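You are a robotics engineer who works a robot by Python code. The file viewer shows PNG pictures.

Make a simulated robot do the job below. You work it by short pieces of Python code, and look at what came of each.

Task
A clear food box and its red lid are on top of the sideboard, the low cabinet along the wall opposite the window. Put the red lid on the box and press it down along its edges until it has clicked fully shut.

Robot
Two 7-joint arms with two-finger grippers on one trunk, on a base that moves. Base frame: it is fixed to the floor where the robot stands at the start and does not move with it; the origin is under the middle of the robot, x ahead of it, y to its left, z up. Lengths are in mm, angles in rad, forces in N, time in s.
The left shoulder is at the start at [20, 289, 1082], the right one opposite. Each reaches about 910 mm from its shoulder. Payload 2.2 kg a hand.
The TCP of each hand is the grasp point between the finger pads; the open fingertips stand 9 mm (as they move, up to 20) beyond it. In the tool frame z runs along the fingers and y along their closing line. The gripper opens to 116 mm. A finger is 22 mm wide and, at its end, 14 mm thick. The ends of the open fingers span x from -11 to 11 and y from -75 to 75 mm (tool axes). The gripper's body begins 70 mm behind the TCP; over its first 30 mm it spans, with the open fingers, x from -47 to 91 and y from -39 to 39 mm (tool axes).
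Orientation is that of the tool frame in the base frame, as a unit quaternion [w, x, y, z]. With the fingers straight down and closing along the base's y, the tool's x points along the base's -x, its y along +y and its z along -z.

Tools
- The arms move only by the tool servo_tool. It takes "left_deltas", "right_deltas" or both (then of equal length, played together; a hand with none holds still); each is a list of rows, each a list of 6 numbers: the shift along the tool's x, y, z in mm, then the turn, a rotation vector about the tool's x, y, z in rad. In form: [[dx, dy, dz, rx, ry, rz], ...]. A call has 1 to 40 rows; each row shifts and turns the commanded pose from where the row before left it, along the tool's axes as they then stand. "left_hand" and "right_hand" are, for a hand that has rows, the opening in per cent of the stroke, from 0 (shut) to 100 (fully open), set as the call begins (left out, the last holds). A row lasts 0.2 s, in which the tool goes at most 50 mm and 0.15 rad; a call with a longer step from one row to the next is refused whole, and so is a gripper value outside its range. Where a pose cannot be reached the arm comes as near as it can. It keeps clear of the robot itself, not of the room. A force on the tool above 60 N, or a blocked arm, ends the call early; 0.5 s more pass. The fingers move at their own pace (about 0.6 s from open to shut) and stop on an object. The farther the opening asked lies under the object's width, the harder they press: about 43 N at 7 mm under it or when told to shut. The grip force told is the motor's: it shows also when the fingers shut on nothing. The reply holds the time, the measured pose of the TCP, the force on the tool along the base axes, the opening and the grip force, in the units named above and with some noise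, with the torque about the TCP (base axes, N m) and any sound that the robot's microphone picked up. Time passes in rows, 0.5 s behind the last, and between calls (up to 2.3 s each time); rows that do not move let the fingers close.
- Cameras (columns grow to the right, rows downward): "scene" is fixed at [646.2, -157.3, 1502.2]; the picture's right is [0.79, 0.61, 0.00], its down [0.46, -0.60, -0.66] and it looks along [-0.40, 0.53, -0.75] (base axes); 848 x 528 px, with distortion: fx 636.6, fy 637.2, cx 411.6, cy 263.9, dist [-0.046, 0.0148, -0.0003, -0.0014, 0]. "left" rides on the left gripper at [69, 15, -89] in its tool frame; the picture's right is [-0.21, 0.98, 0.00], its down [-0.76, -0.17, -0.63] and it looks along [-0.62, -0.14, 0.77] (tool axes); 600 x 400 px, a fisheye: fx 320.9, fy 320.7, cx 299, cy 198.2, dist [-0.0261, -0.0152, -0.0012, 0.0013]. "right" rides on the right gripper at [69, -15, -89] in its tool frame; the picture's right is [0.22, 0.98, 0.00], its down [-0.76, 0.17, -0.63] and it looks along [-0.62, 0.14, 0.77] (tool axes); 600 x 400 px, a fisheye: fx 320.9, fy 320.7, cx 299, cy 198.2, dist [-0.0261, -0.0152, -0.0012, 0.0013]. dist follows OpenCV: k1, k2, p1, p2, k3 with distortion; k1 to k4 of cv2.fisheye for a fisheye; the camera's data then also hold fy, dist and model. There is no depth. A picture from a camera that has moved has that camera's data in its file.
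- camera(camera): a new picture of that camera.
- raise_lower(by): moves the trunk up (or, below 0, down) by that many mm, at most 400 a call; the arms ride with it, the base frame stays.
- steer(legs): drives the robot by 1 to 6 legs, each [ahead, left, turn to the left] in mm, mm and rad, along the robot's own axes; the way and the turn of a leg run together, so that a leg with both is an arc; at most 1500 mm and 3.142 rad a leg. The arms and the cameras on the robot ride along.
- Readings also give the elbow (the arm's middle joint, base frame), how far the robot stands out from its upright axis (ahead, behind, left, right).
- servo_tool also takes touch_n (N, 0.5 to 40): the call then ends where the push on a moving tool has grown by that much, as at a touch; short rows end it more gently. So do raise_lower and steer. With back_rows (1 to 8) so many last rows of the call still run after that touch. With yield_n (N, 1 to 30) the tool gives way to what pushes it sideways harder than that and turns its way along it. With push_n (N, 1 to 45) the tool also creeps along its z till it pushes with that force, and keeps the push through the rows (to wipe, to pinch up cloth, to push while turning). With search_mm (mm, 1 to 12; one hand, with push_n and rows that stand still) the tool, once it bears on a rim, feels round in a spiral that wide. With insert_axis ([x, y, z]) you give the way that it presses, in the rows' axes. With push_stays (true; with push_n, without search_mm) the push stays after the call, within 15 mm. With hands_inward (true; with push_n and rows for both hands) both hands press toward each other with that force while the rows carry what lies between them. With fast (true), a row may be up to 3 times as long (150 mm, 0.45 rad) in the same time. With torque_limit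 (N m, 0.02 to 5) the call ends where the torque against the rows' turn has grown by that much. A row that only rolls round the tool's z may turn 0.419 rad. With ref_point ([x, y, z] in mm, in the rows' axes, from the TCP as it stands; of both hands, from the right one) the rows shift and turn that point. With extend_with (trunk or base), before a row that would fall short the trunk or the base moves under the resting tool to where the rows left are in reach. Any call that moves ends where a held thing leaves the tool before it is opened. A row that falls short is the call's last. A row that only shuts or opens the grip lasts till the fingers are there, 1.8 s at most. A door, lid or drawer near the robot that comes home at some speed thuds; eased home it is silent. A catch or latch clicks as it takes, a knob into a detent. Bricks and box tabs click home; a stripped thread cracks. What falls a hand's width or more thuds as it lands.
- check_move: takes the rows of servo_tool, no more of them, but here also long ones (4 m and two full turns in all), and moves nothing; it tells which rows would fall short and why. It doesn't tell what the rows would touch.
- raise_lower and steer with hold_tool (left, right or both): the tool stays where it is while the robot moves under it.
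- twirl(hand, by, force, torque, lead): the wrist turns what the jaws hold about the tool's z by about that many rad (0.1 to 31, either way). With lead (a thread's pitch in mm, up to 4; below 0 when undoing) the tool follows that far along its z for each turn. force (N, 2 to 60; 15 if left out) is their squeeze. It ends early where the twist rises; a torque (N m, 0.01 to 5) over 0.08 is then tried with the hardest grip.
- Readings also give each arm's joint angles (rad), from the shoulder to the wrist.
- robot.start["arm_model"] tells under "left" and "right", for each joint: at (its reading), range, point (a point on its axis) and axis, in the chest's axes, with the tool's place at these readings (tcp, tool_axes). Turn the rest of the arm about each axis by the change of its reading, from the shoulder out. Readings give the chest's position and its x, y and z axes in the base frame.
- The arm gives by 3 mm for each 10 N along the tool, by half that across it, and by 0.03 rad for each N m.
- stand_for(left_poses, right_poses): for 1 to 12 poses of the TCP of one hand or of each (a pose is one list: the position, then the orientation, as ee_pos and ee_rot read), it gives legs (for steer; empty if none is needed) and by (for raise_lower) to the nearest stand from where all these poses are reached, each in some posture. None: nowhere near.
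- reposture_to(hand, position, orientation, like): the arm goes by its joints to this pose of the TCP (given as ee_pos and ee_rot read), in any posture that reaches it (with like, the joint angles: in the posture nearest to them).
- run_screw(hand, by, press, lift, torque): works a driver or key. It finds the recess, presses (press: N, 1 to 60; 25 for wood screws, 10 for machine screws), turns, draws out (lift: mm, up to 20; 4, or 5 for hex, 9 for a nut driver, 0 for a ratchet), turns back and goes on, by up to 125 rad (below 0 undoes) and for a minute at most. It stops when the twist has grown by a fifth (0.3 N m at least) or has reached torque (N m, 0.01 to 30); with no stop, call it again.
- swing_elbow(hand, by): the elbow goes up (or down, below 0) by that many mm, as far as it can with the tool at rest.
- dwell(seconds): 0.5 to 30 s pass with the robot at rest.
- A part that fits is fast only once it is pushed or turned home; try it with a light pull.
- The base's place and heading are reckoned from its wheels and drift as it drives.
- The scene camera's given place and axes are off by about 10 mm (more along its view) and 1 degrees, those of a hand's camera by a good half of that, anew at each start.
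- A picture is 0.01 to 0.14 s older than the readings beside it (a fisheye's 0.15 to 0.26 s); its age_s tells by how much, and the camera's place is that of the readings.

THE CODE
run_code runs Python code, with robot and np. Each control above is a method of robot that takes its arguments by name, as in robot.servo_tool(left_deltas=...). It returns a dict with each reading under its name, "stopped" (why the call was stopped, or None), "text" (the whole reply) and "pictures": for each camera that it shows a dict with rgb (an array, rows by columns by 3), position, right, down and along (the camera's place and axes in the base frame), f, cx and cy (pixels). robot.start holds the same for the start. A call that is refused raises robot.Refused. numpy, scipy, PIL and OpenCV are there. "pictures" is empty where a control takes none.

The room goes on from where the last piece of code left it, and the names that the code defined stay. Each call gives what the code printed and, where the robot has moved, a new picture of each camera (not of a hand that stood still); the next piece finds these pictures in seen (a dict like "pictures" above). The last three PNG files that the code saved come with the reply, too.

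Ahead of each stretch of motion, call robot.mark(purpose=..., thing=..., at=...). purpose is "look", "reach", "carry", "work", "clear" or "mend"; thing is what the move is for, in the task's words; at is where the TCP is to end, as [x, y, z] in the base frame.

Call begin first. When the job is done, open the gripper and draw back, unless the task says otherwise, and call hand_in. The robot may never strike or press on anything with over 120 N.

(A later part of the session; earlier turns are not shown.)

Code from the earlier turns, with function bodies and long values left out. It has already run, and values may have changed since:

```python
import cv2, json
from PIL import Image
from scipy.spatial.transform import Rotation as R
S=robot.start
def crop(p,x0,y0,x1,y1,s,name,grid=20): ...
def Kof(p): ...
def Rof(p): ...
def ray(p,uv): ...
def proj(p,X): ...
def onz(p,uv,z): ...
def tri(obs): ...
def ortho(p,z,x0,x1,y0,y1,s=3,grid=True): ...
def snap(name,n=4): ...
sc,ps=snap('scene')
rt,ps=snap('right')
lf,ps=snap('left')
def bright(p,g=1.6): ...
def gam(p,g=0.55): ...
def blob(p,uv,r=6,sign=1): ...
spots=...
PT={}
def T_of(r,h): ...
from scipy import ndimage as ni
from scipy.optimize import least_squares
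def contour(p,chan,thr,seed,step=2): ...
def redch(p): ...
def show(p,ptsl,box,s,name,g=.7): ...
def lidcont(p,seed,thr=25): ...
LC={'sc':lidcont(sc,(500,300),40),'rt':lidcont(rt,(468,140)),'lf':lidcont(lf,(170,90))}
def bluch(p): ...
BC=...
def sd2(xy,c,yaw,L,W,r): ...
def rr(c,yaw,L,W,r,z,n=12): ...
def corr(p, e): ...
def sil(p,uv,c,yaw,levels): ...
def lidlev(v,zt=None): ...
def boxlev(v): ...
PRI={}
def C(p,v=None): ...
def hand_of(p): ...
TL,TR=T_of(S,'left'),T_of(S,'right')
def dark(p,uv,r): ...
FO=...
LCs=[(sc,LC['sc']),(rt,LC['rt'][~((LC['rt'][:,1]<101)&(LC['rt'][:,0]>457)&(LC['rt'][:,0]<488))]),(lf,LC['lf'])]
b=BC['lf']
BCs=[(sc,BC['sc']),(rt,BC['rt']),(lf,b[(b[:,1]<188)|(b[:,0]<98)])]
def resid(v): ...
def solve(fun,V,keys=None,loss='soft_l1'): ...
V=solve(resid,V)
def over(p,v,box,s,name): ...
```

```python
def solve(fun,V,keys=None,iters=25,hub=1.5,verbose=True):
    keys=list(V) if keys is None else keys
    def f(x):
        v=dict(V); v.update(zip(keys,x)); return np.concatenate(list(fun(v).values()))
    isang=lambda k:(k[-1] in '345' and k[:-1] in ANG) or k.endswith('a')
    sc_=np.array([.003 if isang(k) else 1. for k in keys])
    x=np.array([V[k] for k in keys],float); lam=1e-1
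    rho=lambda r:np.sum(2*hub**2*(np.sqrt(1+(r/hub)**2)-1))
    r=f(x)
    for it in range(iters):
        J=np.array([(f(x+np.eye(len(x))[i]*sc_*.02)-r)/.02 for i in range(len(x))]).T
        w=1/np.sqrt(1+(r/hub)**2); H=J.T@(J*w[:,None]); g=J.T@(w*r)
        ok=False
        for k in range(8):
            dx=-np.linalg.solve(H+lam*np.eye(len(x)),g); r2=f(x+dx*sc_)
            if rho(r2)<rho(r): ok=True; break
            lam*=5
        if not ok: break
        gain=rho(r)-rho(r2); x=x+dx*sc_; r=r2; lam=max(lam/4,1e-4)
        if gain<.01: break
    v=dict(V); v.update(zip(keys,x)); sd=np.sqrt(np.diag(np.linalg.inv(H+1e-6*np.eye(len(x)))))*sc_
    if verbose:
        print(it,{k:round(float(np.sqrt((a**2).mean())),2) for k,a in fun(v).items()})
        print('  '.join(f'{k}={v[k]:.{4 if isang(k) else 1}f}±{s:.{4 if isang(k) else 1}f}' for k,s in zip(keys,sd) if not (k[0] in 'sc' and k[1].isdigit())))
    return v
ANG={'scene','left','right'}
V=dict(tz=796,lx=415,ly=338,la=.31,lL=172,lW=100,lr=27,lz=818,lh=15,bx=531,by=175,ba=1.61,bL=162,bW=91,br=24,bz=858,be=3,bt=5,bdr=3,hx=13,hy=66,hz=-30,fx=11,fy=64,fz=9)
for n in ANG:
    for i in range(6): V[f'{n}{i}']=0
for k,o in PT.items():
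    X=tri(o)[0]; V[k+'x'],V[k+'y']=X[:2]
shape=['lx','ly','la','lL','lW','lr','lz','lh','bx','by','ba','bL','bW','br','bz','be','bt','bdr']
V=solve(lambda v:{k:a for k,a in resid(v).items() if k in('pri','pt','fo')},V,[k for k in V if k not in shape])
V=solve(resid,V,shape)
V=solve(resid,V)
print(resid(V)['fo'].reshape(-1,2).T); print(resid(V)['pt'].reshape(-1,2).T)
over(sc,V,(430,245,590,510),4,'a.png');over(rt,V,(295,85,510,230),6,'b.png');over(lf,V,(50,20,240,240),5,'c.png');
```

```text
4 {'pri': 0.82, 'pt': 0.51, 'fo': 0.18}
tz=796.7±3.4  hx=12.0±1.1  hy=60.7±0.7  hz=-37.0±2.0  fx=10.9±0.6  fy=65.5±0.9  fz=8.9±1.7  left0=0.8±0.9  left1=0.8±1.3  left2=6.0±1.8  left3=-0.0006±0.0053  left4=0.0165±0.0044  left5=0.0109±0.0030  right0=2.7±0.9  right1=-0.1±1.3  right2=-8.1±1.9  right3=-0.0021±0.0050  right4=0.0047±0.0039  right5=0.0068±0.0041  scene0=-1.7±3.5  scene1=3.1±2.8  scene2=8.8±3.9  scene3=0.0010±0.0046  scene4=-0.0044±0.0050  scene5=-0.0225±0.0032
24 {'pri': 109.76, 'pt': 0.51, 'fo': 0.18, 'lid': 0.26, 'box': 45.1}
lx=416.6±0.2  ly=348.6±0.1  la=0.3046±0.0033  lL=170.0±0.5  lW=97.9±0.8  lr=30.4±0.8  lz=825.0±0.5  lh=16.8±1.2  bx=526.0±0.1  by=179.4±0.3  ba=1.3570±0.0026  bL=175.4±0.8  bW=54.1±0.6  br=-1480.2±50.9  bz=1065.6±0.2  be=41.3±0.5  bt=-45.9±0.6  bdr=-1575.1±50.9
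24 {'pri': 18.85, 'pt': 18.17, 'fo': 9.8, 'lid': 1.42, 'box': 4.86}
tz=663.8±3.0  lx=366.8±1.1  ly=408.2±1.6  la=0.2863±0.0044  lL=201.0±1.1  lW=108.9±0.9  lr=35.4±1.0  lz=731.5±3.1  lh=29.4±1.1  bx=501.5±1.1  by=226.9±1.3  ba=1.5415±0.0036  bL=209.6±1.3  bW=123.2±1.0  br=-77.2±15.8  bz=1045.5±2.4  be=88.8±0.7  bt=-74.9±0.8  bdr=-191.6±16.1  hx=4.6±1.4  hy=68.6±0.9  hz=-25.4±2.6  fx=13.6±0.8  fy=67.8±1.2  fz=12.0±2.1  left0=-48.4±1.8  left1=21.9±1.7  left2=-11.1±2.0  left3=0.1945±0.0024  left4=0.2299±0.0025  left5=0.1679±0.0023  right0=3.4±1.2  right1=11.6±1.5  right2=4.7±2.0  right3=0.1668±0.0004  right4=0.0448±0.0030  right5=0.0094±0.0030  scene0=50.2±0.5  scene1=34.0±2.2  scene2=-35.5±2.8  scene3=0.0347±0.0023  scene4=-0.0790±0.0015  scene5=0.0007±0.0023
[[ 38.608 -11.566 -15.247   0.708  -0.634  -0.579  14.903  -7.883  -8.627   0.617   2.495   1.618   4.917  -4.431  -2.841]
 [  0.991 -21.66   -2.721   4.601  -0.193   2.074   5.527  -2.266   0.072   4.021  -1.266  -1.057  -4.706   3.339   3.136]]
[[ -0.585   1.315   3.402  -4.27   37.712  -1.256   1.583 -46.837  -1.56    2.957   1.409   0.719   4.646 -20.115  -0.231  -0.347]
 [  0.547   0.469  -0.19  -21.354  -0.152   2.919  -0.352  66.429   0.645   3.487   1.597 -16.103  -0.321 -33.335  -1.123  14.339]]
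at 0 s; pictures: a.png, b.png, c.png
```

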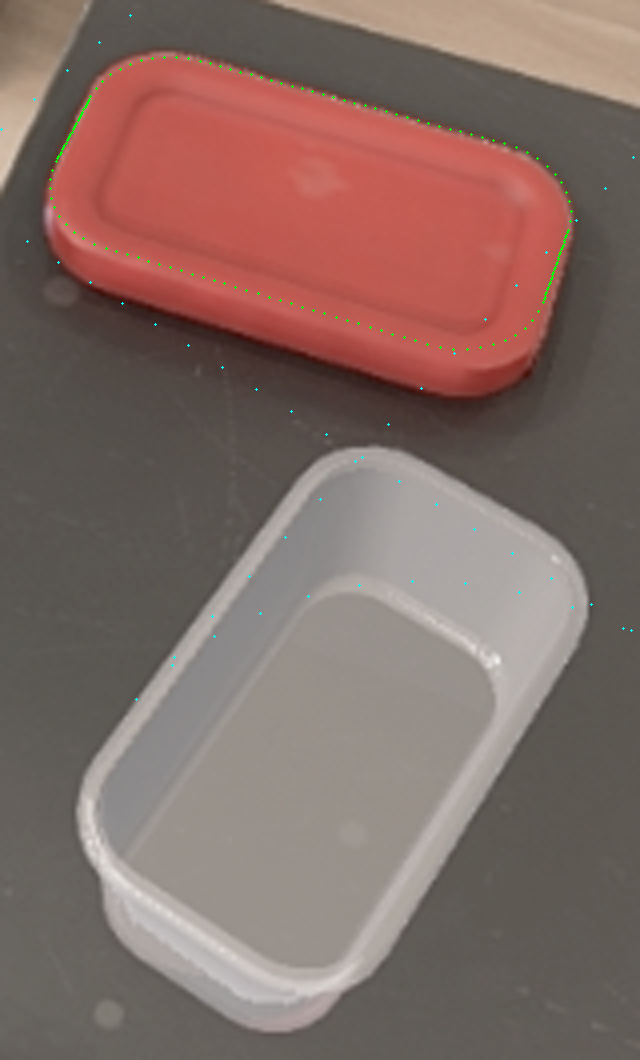

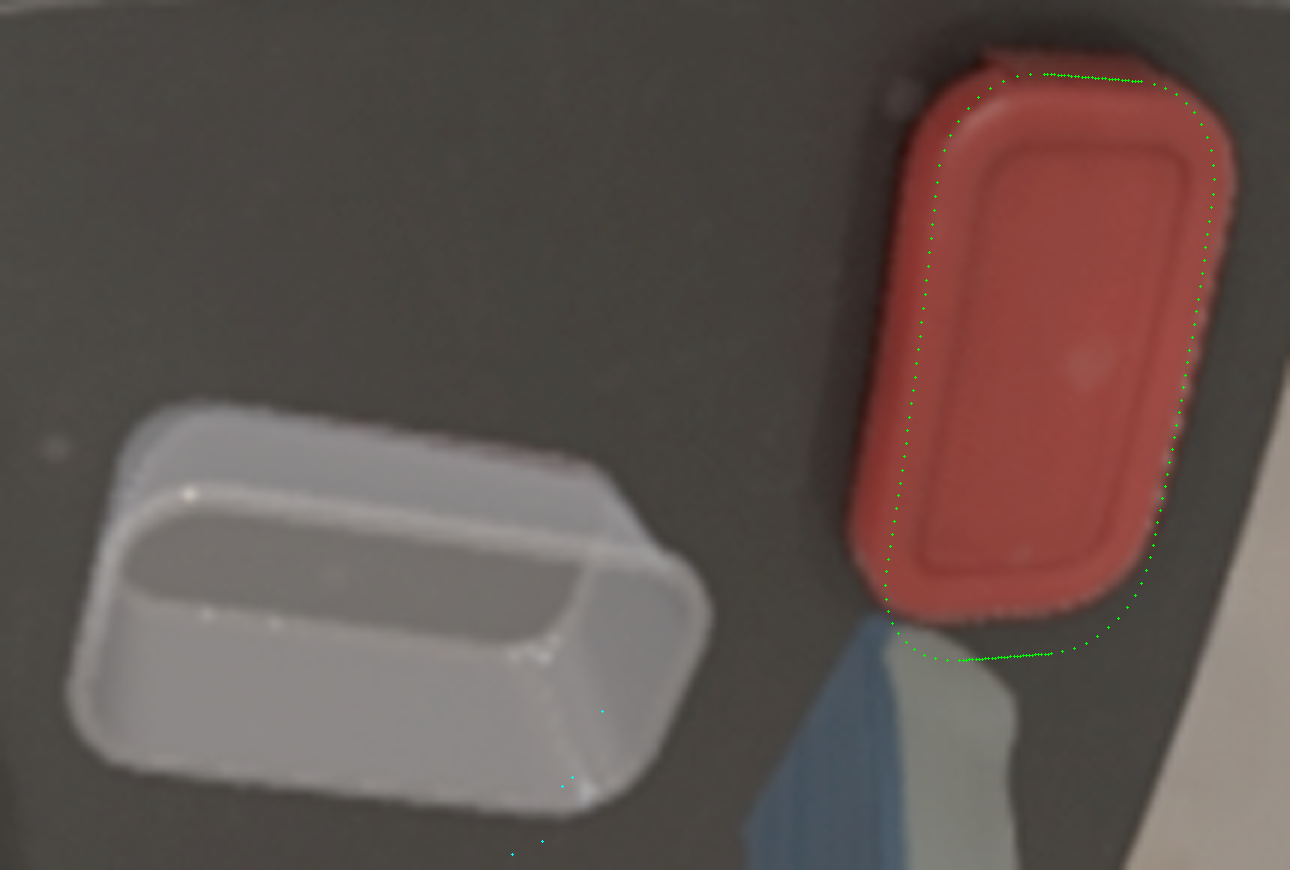

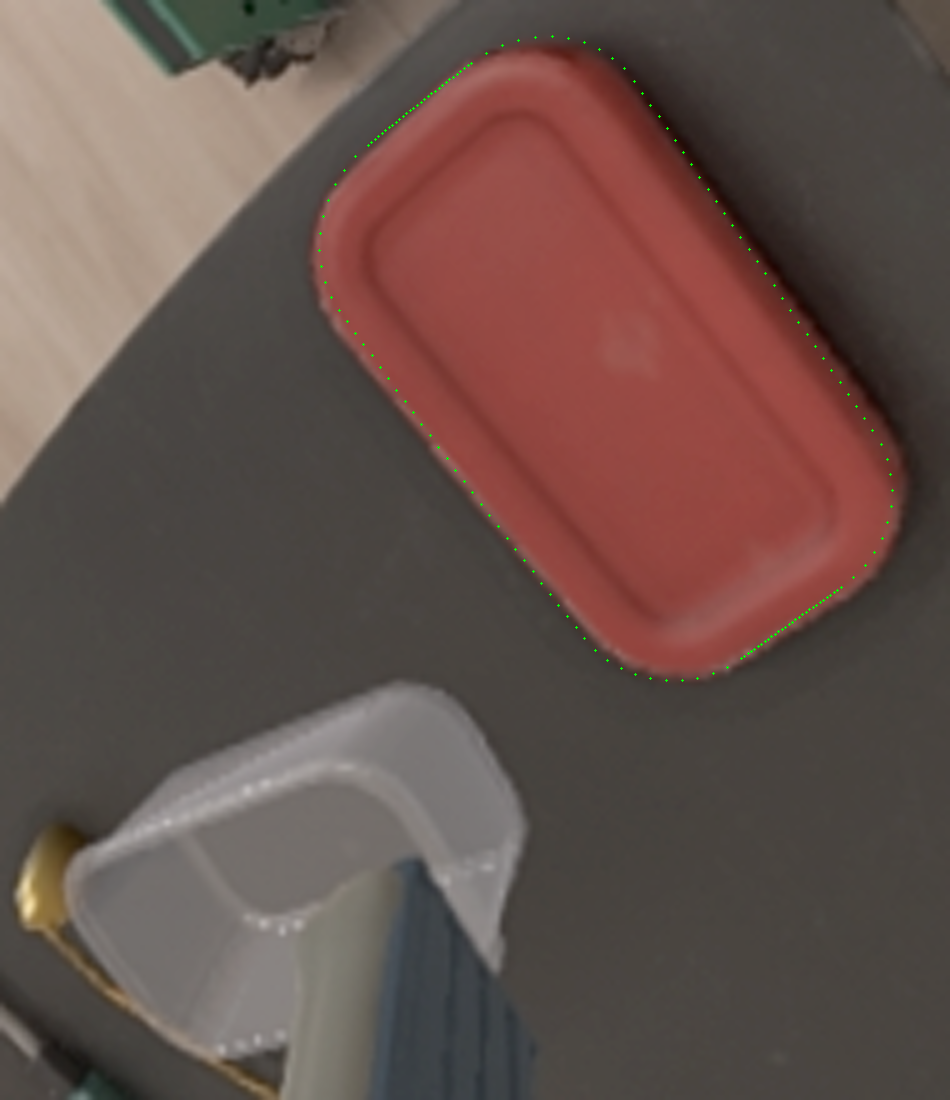

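```python
b=BC['lf']; m=(b[:,0]>55)&(b[:,0]<160)&(b[:,1]>150)&(b[:,1]<232)&((b[:,1]<188)|(b[:,0]<98))
print(len(b),m.sum(),BC['sc'].min(0),BC['sc'].max(0),BC['rt'].min(0),BC['rt'].max(0))
BCs[2]=(lf,b[m])
V=dict(tz=796,lx=415,ly=345,la=.31,lL=172,lW=100,lr=27,lz=822,lh=15,bx=531,by=180,ba=1.61,bL=162,bW=91,br=24,bz=858,be=3,bt=5,bdr=3,hx=13,hy=66,hz=-30,fx=11,fy=64,fz=9)
for n in ANG:
    for i in range(6): V[f'{n}{i}']=0
for k,o in PT.items():
    X=tri(o)[0]; V[k+'x'],V[k+'y']=X[:2]
V=solve(lambda v:{k:a for k,a in resid(v).items() if k in('pri','pt','fo')},V,[k for k in V if k not in shape],verbose=False)
V=solve(resid,V,shape)
V=solve(resid,V)
print(resid(V)['fo'].reshape(-1,2).T); print(resid(V)['pt'].reshape(-1,2).T)
over(sc,V,(430,245,590,510),4,'a.png');over(rt,V,(295,85,510,230),6,'b.png');over(lf,V,(50,20,240,240),5,'c.png');
```

```text
479 78 [448.736 356.215] [576.474 502.458] [305.79  152.225] [413.051 220.168]
4 {'pri': 0.82, 'pt': 0.51, 'fo': 0.18, 'lid': 0.26, 'box': 0.32}
lx=416.6±0.2  ly=348.6±0.1  la=0.3046±0.0033  lL=170.0±0.5  lW=97.9±0.8  lr=30.4±0.8  lz=825.0±0.5  lh=16.8±1.2  bx=529.7±0.1  by=181.4±0.2  ba=1.6237±0.0034  bL=164.3±0.6  bW=91.2±0.3  br=27.4±0.9  bz=856.8±0.3  be=2.9±1.1  bt=7.4±1.1  bdr=3.7±1.6
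3 {'pri': 0.87, 'pt': 0.59, 'fo': 0.19, 'lid': 0.13, 'box': 0.26}
tz=799.0±2.4  lx=418.1±1.1  ly=348.6±0.7  la=0.3046±0.0045  lL=170.0±0.8  lW=97.5±1.0  lr=30.6±0.8  lz=826.3±2.3  lh=17.1±1.3  bx=530.7±1.5  by=181.3±0.7  ba=1.6207±0.0044  bL=163.8±0.8  bW=90.9±0.5  br=27.5±0.9  bz=859.0±2.3  be=3.1±1.1  bt=7.1±1.2  bdr=3.5±1.6  hx=12.3±0.9  hy=60.6±0.7  hz=-37.3±1.9  fx=10.9±0.6  fy=65.6±0.8  fz=8.8±1.7  left0=0.7±0.7  left1=0.4±1.2  left2=5.5±1.6  left3=-0.0053±0.0031  left4=0.0169±0.0031  left5=0.0111±0.0025  right0=3.0±0.8  right1=-0.4±1.3  right2=-8.1±1.7  right3=-0.0070±0.0033  right4=0.0029±0.0027  right5=0.0102±0.0028  scene0=-4.5±2.4  scene1=1.9±2.1  scene2=10.3±3.0  scene3=-0.0007±0.0033  scene4=0.0006±0.0033  scene5=-0.0243±0.0025
[[ 0.289 -0.147 -0.267  0.305 -0.01   0.127  0.235 -0.395 -0.268 -0.035  0.178  0.149 -0.188  0.153 -0.233]
 [ 0.019 -0.025  0.148 -0.178 -0.164  0.159  0.014 -0.103 -0.015 -0.182 -0.32  -0.067 -0.285  0.18   0.02 ]]
[[-0.127  0.151  0.132 -0.017  0.093 -0.01   0.141 -0.385 -0.061  0.419  0.155  0.053 -0.324 -0.368  0.07   0.119]
 [ 0.058  0.159  0.12  -0.321 -0.36   0.391  0.059  0.159  0.299 -0.072  0.118 -0.229 -1.294  2.829  0.198 -0.466]]
at 0 s; pictures: a.png, b.png, c.png
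```

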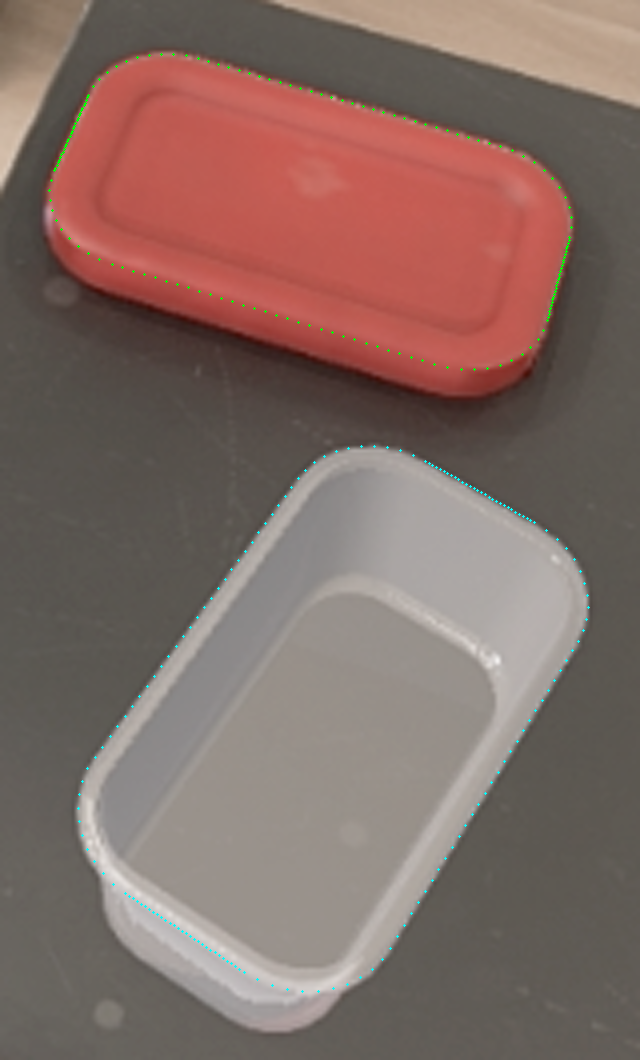

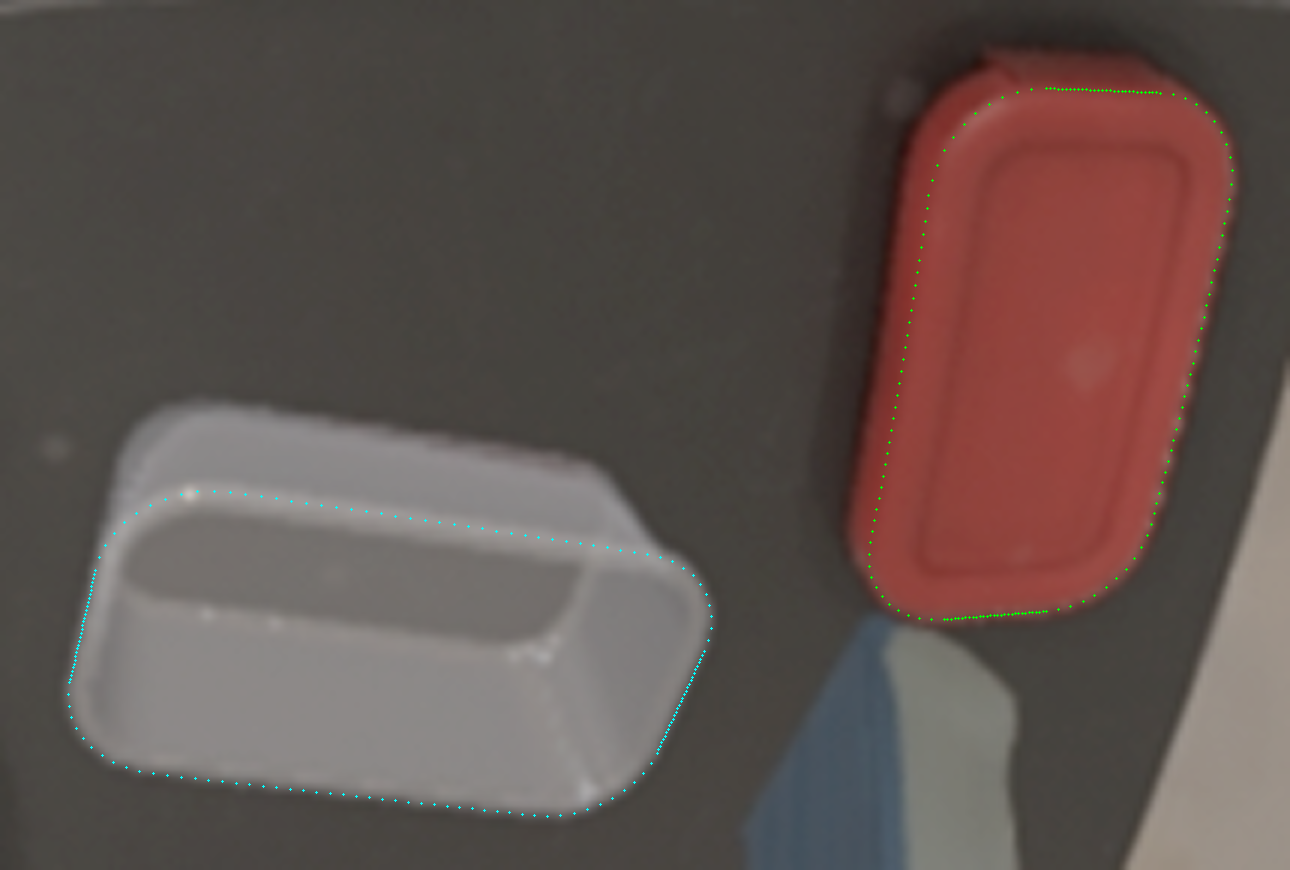

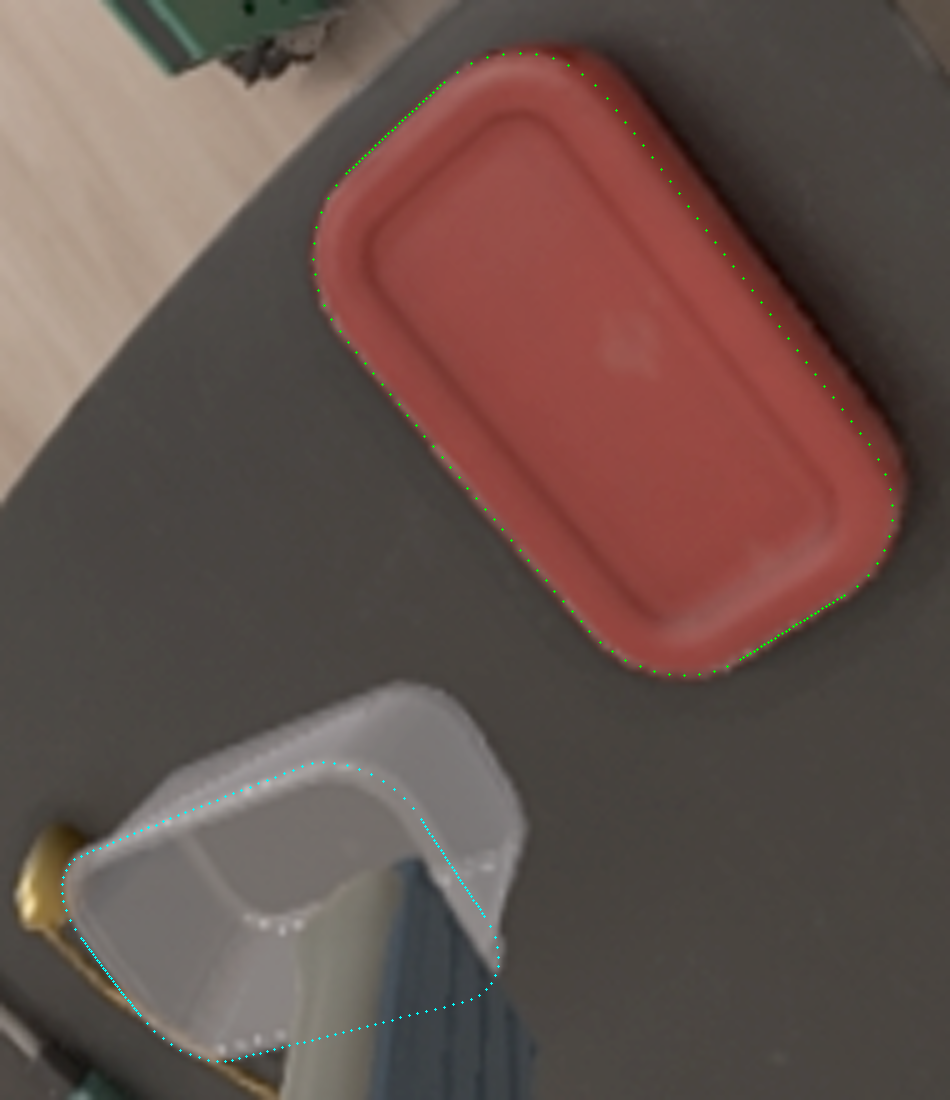

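```python
R0=np.diag([-1.,1,-1])
def ori(yaw): return R.from_rotvec([0,0,yaw]).as_matrix()@R0
def rows_from(T,poses):
    t,M=T; out=[]
    for p,N in poses:
        out.append(list(map(float,np.r_[M.T@(np.array(p)-t),R.from_matrix(M.T@N).as_rotvec()]))); t,M=np.array(p,float),N
    return out
def ease(n):
    s=np.arange(1,n+1)/n; return 0.5-0.5*np.cos(np.pi*s)
def line(T,p,N,n=None,vmax=40,wmax=.12):
    t,M=T; p=np.array(p,float); w=R.from_matrix(N@M.T).as_rotvec()
    if n is None: n=int(np.ceil(max(np.linalg.norm(p-t)/vmax,np.linalg.norm(w)/wmax,1)*np.pi/2))
    return [(t+(p-t)*s,R.from_rotvec(w*s).as_matrix()@M) for s in ease(n)]
for end in (1.621,1.621-np.pi):
    mid=(.305+end)/2
    ps=[((418,348.6,900),ori(.305)),((418,348.6,820),ori(.305)),((418,348.6,900),ori(.305)),((470,270,910),ori(mid)),((530.7,181.3,900),ori(end)),((530.7,181.3,858),ori(end)),((534,115,880),ori(end)),((527,247,880),ori(end))]
    r=robot.check_move(left_deltas=rows_from(TL,ps)); print(r['text']); print({k:v for k,v in r.items() if k not in('text','pictures')})
```

```text
left hand would fall short: row 5 (row 5: the arm would meet the robot's body; short by 96.0 mm and 0.576 rad; another posture of the arm reaches the last pose; with extend_with the robot looks for a place from which the rows are in reach)
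{'stopped': None, 'left hand would fall short': "row 5 (row 5: the arm would meet the robot's body; short by 96.0 mm and 0.576 rad; another posture of the arm reaches the last pose; with extend_with the robot looks for a place from which the rows are in reach)"}
every row is in reach
{'stopped': None, 'every row is in reach': ''}
at 0 s; pictures: scene
```

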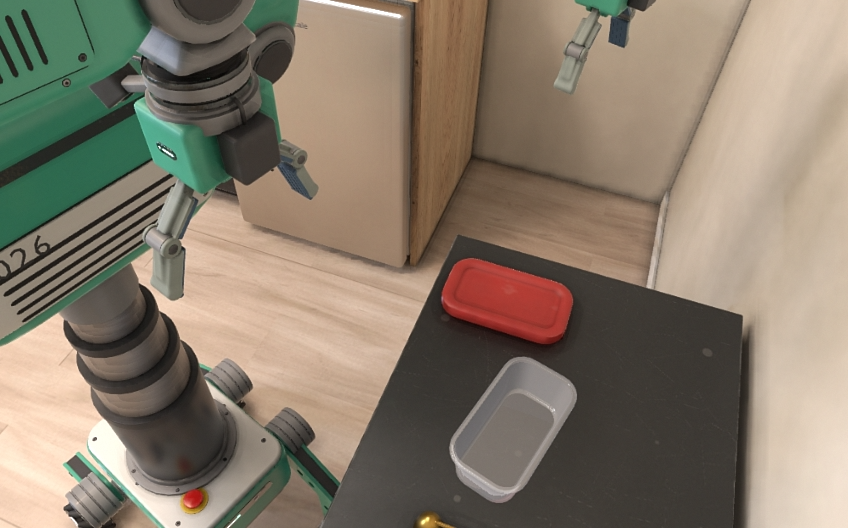

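```python
robot.mark(purpose='reach',thing='red lid',at=[418,348.6,820])
ps=line(TL,(418.1,348.6,885),ori(.305))
r1=robot.servo_tool(left_deltas=rows_from(TL,ps),left_hand=100)
print(r1['text'])
CMD=ps[-1]
```

```text
time: 3.3
left_ee_pos: [415.1, 345.8, 887.3]
left_ee_rot: [0.0, -0.152, 0.988, 0.003]
left_ft_force: [-0.6, -0.5, -0.4]
left_moment: [-0.02, 0.01, 0.03]
left_finger_gap: 114.4
left_gripper_force: 0.1
left_joint angles: [2.58, -0.113, -0.244, 2.122, 0.443, -0.529, -0.234]
left_elbow: [239.3, 252.0, 1372.3]
right_ee_pos: [326.1, 34.3, 1140.5]
right_ee_rot: [-0.001, 0.0, 1.0, -0.002]
right_ft_force: [-0.6, -0.4, -0.4]
right_moment: [0.0, 0.0, 0.04]
right_finger_gap: 114.4
right_gripper_force: 0.0
right_joint angles: [2.332, 0.122, 1.534, 1.672, 2.327, 1.559, -1.613]
right_elbow: [282.8, -304.1, 1331.9]
left joints allow a turn about the tool's z of: [4.189, -0.873]
trunk travel left (down, up): [-225.0, 265.0]
robot x, y, heading: [-2.6, -0.7, 0.003]
stands out: [475.0, 274.0, 422.0, 362.0]
chest position: [2.9, 1.8, 1080.5]
chest axes: [[1.0, 0.0, -0.0034], [0.0, 1.0, -0.0012], [0.0034, 0.0012, 1.0]]
at 3 s; pictures: scene, left
```

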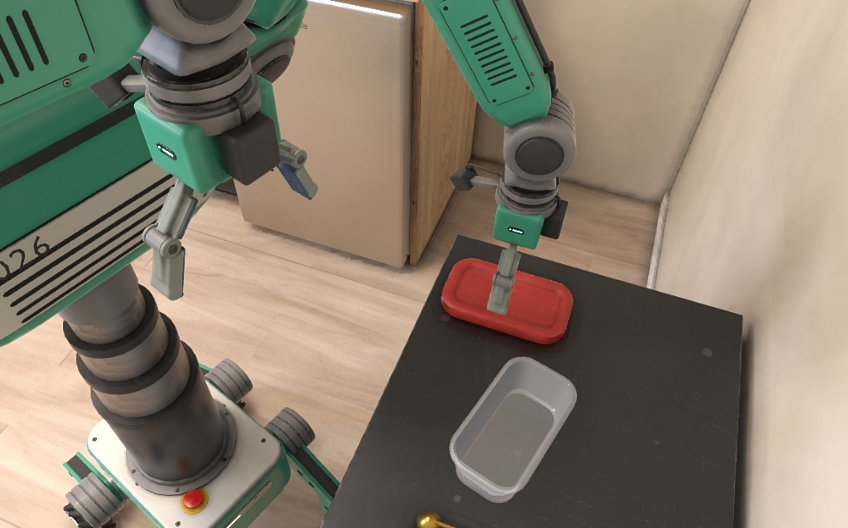

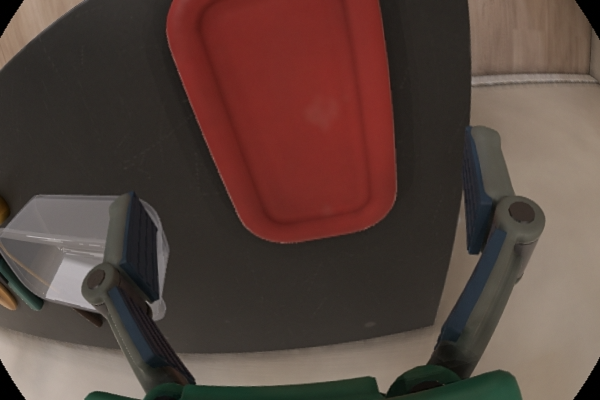

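```python
lf2,ps_=snap('left',3); sc2,_=snap('scene',3)
T2=T_of(r1,'left')
print((lf2['position']-T2[0])@T2[1], Rof(lf2)@T2[1], lf2['position'], seen['left']['position'], seen['left']['age_s'])
print({k:(v if k!='pictures' else 0) for k,v in ps_[0].items()})
print(r1['pictures'].keys())
MOUNT={'left':np.array([69,15,-89.]),'right':np.array([69,-15,-89.])}
for p,T in ((lf,TL),(lf2,T2)): print('tcp from cam',p['position']-T[1]@MOUNT['left'],T[0])
crop(gam(lf2,.65),0,0,600,400,3,'a.png')
crop(gam(sc2,.8),440,190,590,350,7,'b.png',10)
```

```text
[ 67.953  16.203 -89.068] [[-0.215  0.977  0.001]
 [-0.758 -0.166 -0.631]
 [-0.616 -0.137  0.776]] [345.5 340.3 976.4] [345.5 340.3 976.4] 0.229
{'stopped': None, 'text': 'taken', 'taken': '', 'pictures': 0}
dict_keys([])
tcp from cam [ 391.222  511.744 1094.823] [ 394.   512.6 1094.4]
tcp from cam [415.737 347.262 887.376] [415.1 345.8 887.3]
at 3 s; pictures: a.png, b.png
```

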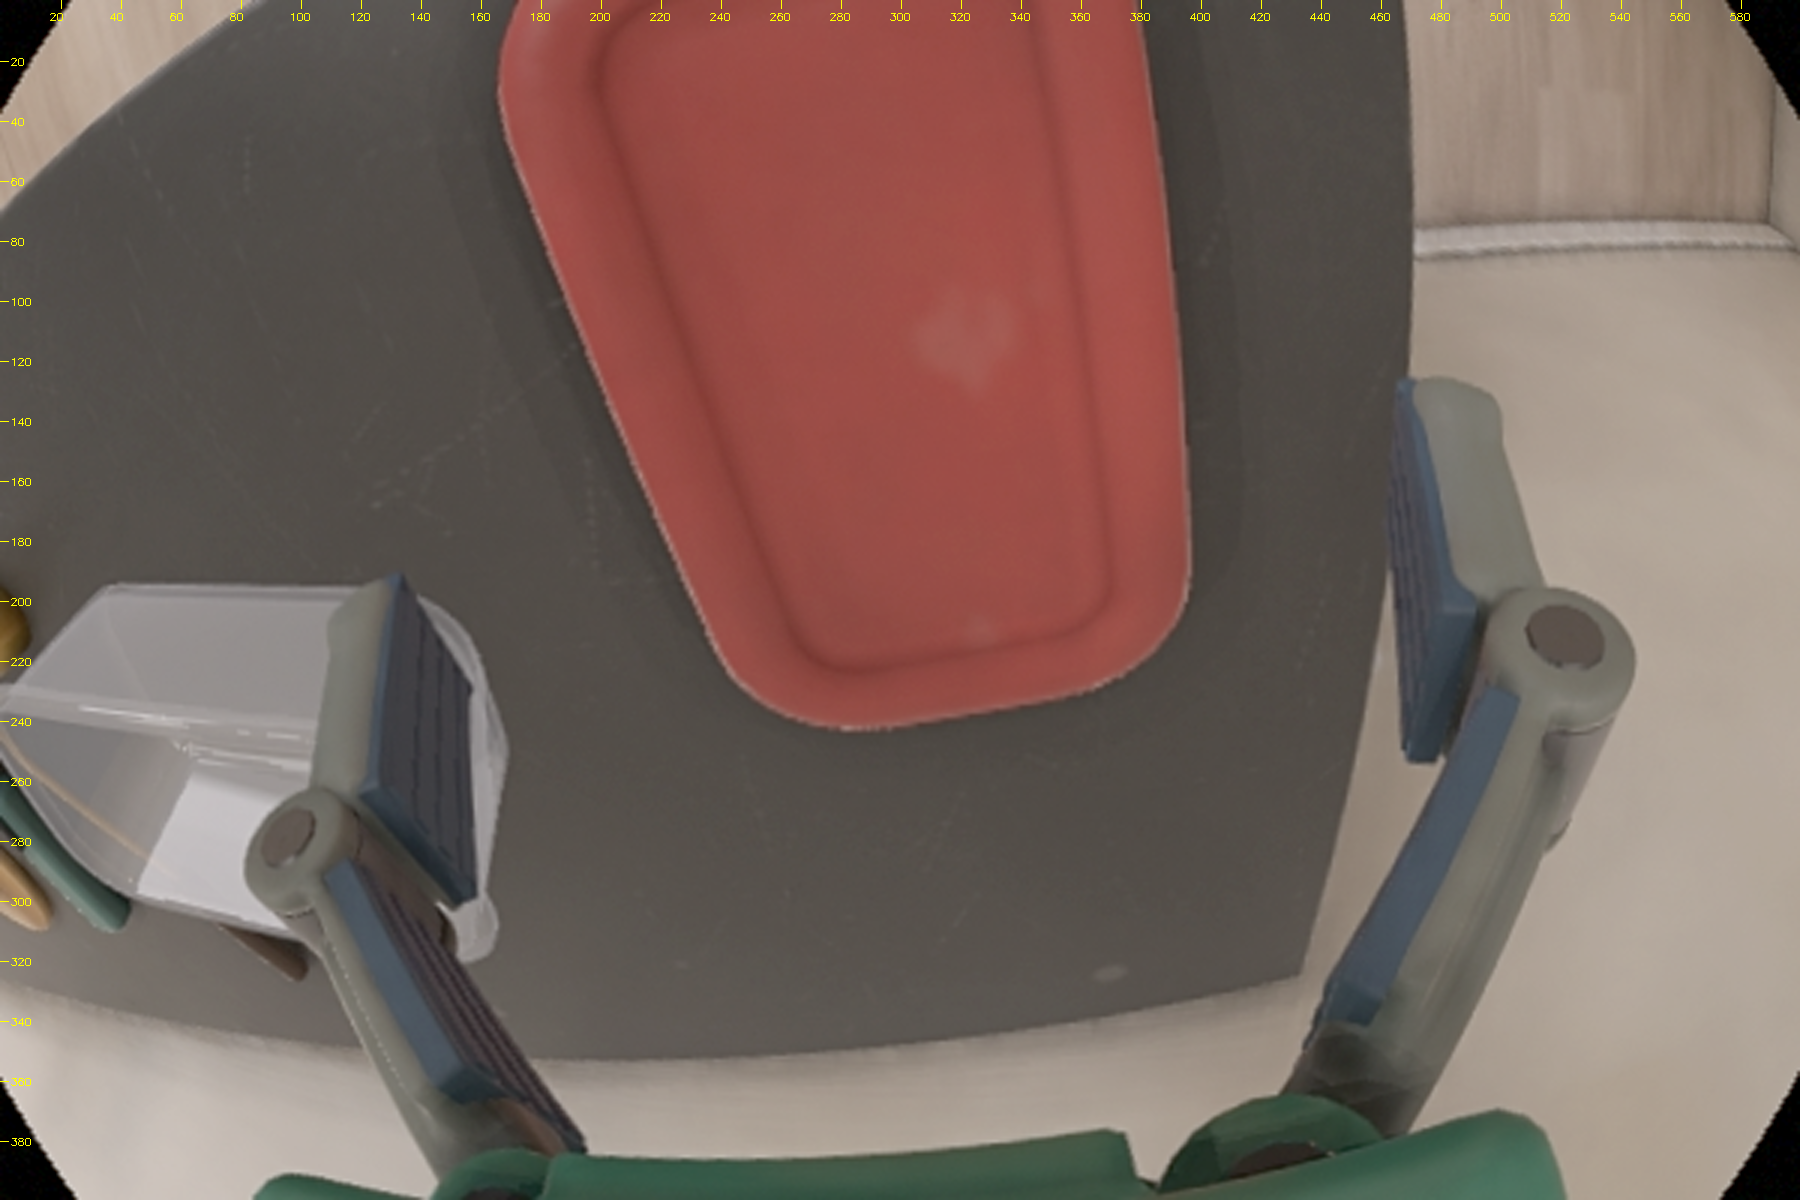

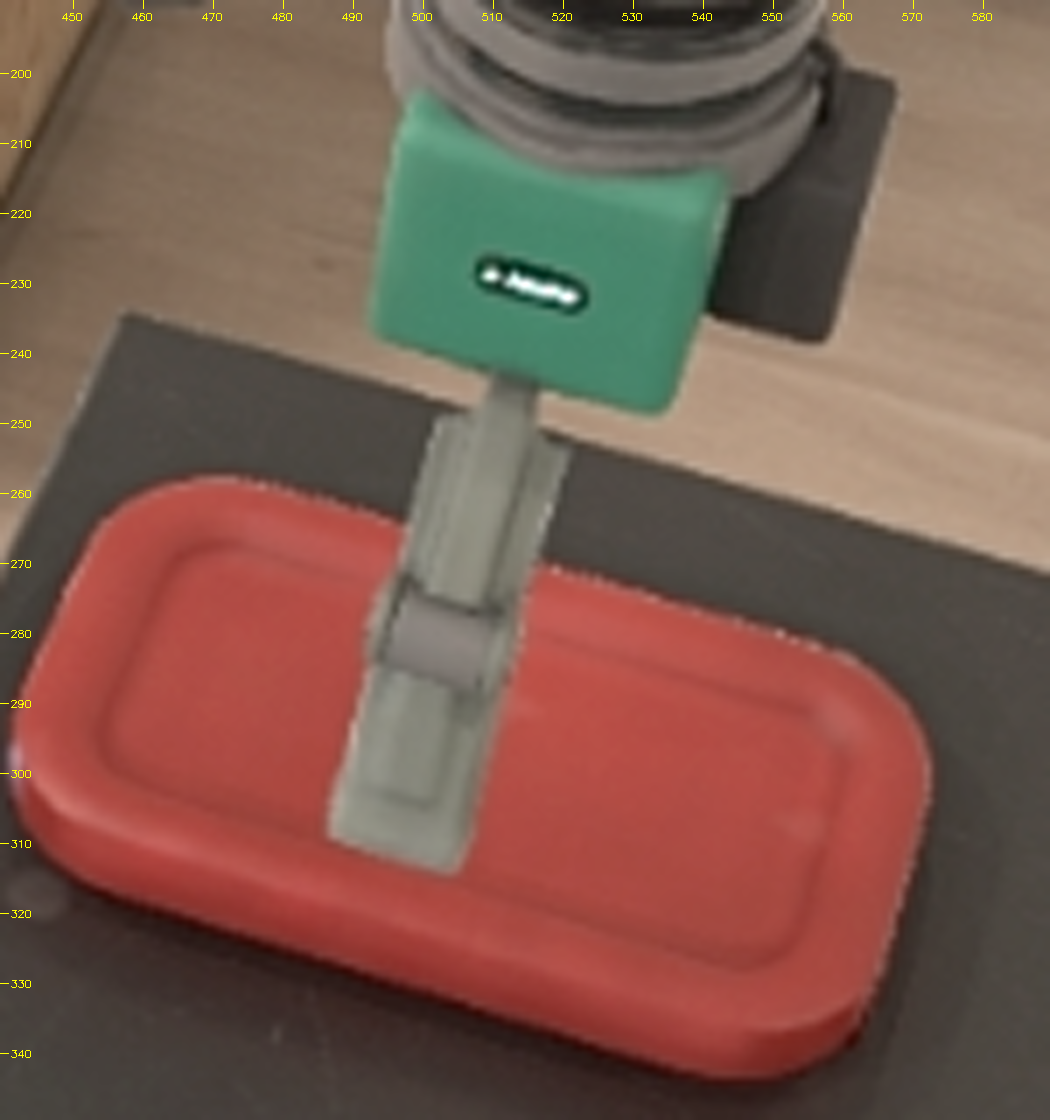

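```python
def orth(M):
    u,s,vt=np.linalg.svd(M); return u@vt
ML=orth((Rof(lf)@TL[1]+Rof(lf2)@T2[1]+(Rof(rt)@TR[1])*np.array([[-1,1,-1],[1,-1,1],[1,-1,1]]))/3)
MR=ML*np.array([[-1,1,-1],[1,-1,1],[1,-1,1]])
print(ML,MR)
MROT={'left':ML,'right':MR}
def tcp(p):
    M=Rof(p).T@MROT[p['name']]; return p['position']-M@MOUNT[p['name']],M
TLc,TRc,T2c=tcp(lf),tcp(rt),tcp(lf2)
print(TLc[0],TRc[0],T2c[0],R.from_matrix(T2c[1]@ori(.305).T).as_rotvec())
FO=[(p,TLc if T is TL else TRc,*rest) for p,T,*rest in FO]
c=lidcont(lf2,(280,100)); c=c[(c[:,1]>4)]
LCs.append((lf2,c[::2]))
PT['s3'].append((lf2,blob(lf2,(369.5,323.5),7)))
PT['s8'].append((lf2,blob(lf2,(227.3,321),4)))
del PT['c2']; V.pop('c2x');V.pop('c2y')
# box outline in the close picture, by search along the model's normals
def edgepts(p,chan,uvs,rng=3):
    out=[]
    uvs=np.array(uvs,float)
    for a,b in zip(uvs[:-1],uvs[1:]):
        n=max(int(np.linalg.norm(b-a)/3),1); t=(b-a)/np.linalg.norm(b-a); nn=np.array([t[1],-t[0]]); s=np.arange(-rng,rng+.01,.1)
        for q in np.linspace(a,b,n,endpoint=False):
            v=ni.map_coordinates(chan,[q[1]+s*nn[1],q[0]+s*nn[0]],order=3,mode='nearest',prefilter=False)
            g=abs(np.gradient(v)); i=g.argmax(); w=np.clip(g-0.5*g[i],0,None)*(abs(s-s[i])<1.5)
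            out.append(q+nn*(w*s).sum()/w.sum())
    return np.array(out)
bl=bluch(lf2)
e=np.vstack([edgepts(lf2,bl,[(10,220),(34,195.5),(40,194),(112,195)]),edgepts(lf2,bl,[(143,199.5),(152,206),(159,217),(168,246)]),edgepts(lf2,bl,[(168,254),(163,292)]),edgepts(lf2,bl,[(165,306),(164,314),(158,319)]),edgepts(lf2,bl,[(92,312),(50,299),(35,290)])])
BCs.append((lf2,e))
V=solve(resid,V)
print(resid(V)['fo'].reshape(-1,2).T); print(resid(V)['pt'].reshape(-1,2).T)
q=C(lf2)
show(lf2,[proj(q,rr((V['lx'],V['ly']),V['la'],V['lL'],V['lW'],V['lr'],V['lz']-2)),proj(q,rr((V['bx'],V['by']),V['ba'],V['bL'],V['bW'],V['br'],V['bz'])),e],(0,0,450,340),4,'a.png');
```

```text
[[-0.215  0.977  0.   ]
 [-0.757 -0.166 -0.632]
 [-0.618 -0.136  0.775]] [[ 0.215  0.977 -0.   ]
 [-0.757  0.166 -0.632]
 [-0.618  0.136  0.775]]
[ 391.238  511.897 1094.809] [ 325.66    34.705 1140.653] [415.611 347.149 887.268] [0.005 0.002 0.   ]
4 {'pri': 0.9, 'pt': 0.36, 'fo': 0.29, 'lid': 0.14, 'box': 0.48}
tz=803.7±1.9  lx=416.5±0.6  ly=348.1±0.5  la=0.3083±0.0030  lL=168.6±0.5  lW=97.2±0.4  lr=30.3±0.5  lz=829.8±1.8  lh=16.8±0.7  bx=528.6±0.6  by=182.1±0.5  ba=1.6229±0.0037  bL=163.0±0.5  bW=90.0±0.4  br=26.6±0.8  bz=862.1±1.8  be=3.8±0.7  bt=6.0±0.7  bdr=1.9±1.3  hx=12.1±0.8  hy=60.1±0.6  hz=-37.0±1.9  fx=10.8±0.5  fy=64.9±0.7  fz=8.3±1.7  left0=-0.3±0.5  left1=-1.5±1.2  left2=4.8±1.5  left3=-0.0078±0.0013  left4=0.0154±0.0015  left5=0.0059±0.0020  right0=2.9±0.7  right1=-1.4±1.2  right2=-7.6±1.6  right3=-0.0104±0.0018  right4=0.0071±0.0019  right5=0.0092±0.0022  scene0=-6.6±1.9  scene1=1.3±1.7  scene2=14.3±2.0  scene3=0.0009±0.0021  scene4=0.0022±0.0028  scene5=-0.0281±0.0018
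[[-0.213  0.002 -0.031  0.215 -0.239  0.093  0.04  -0.028 -0.216 -0.022  0.084  0.036 -0.291  0.201 -0.193]
 [-0.512  0.881 -0.121 -0.238 -0.254  0.568 -0.309  0.24  -0.193 -0.102 -0.169  0.022 -0.476  0.4    0.274]]
[[-0.253 -0.239 -0.224  0.332 -0.31   0.153 -0.08  -0.13  -0.091 -0.187  0.124 -0.207  0.053  0.378 -0.011 -0.199]
 [-0.306  0.689 -0.377  0.892 -0.385 -0.306  0.421  0.47  -0.726  0.022  0.325 -0.033  0.271 -0.198  0.251 -0.721]]
at 3 s; pictures: a.png
```

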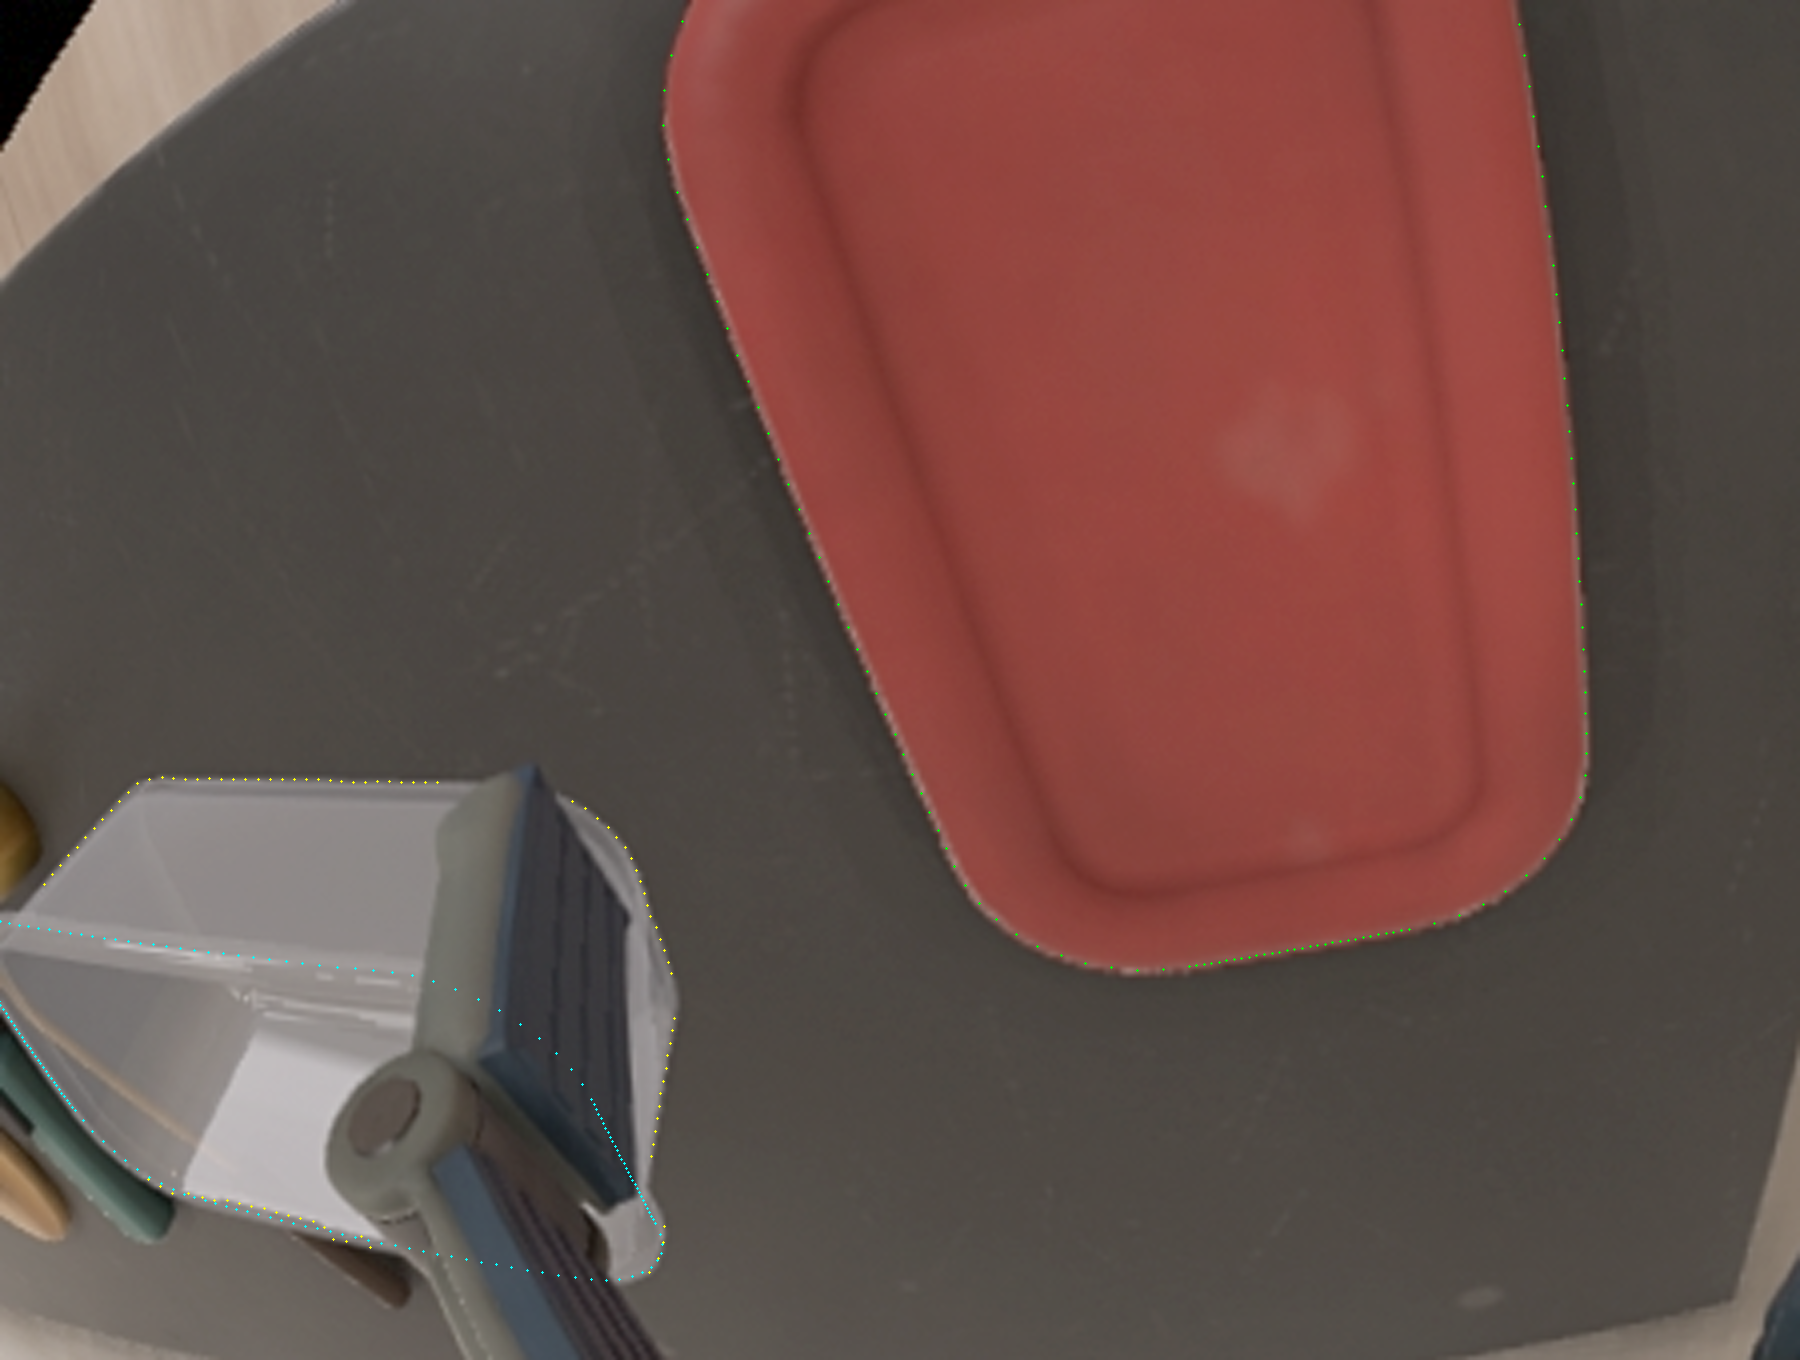

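```python
robot.mark(purpose='reach',thing='red lid',at=[416.5,348.1,823])
ps=line(T2c,(416.5,348.1,823),ori(.308),n=5)
r2=robot.servo_tool(left_deltas=rows_from(T2c,ps))
print(r2['text'])
assert r2['stopped'] is None and np.linalg.norm(r2['left_ft_force'])<3
lf3,_=snap('left',2); T3=tcp(lf3); print(T3[0],R.from_matrix(T3[1]@ori(.308).T).as_rotvec())
r3=robot.servo_tool(left_deltas=[[0]*6]*3,left_hand=76)
print(r3['text'])
```

```text
time: 4.7
left_ee_pos: [417.1, 347.6, 821.9]
left_ee_rot: [0.001, -0.151, 0.989, -0.001]
left_ft_force: [-0.6, -0.3, -0.5]
left_moment: [-0.02, 0.03, -0.02]
left_finger_gap: 114.4
left_gripper_force: 0.0
left_joint angles: [2.424, -0.035, -0.197, 2.114, 0.464, -0.354, -0.26]
left_elbow: [281.3, 281.0, 1336.0]
right_ee_pos: [326.2, 34.4, 1140.5]
right_ee_rot: [-0.001, 0.0, 1.0, -0.002]
right_ft_force: [-0.3, 1.1, -0.3]
right_moment: [0.01, 0.0, 0.01]
right_finger_gap: 114.4
right_gripper_force: 0.0
right_joint angles: [2.332, 0.122, 1.534, 1.672, 2.327, 1.559, -1.613]
right_elbow: [282.8, -304.1, 1331.9]
left joints allow a turn about the tool's z of: [4.189, -1.571]
trunk travel left (down, up): [-225.0, 265.0]
robot x, y, heading: [-2.6, -0.7, 0.003]
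stands out: [474.0, 274.0, 423.0, 362.0]
chest position: [3.1, 2.0, 1080.5]
chest axes: [[1.0, 0.0, -0.0037], [0.0, 1.0, -0.0013], [0.0037, 0.0013, 1.0]]
[415.971 347.729 820.513] [-0.002 -0.002 -0.001]
time: 6.1
left_ee_pos: [417.2, 347.7, 822.1]
left_ee_rot: [0.001, -0.151, 0.989, -0.002]
left_ft_force: [0.0, 0.2, 0.0]
left_mean force: [-0.06, 0.01, 0.09]
left_moment: [-0.03, 0.0, 0.02]
left_finger_gap: 96.1
left_gripper_force: 40.5
left_joint angles: [2.424, -0.035, -0.197, 2.112, 0.463, -0.356, -0.26]
left_elbow: [281.3, 281.0, 1336.0]
right_ee_pos: [326.3, 34.3, 1140.5]
right_ee_rot: [-0.001, 0.0, 1.0, -0.002]
right_ft_force: [-1.0, -0.2, 0.2]
right_mean force: [-0.13, 0.35, 0.08]
right_moment: [0.05, 0.0, 0.0]
right_finger_gap: 114.4
right_gripper_force: 0.1
right_joint angles: [2.332, 0.122, 1.534, 1.672, 2.327, 1.559, -1.613]
right_elbow: [282.8, -304.1, 1331.9]
left joints allow a turn about the tool's z of: [4.189, -1.571]
trunk travel left (down, up): [-225.0, 265.0]
robot x, y, heading: [-2.6, -0.7, 0.003]
stands out: [474.0, 274.0, 412.0, 362.0]
chest position: [3.1, 1.9, 1080.5]
chest axes: [[1.0, 0.0, -0.0037], [0.0, 1.0, -0.0013], [0.0037, 0.0013, 1.0]]
at 6 s; pictures: scene, left
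```

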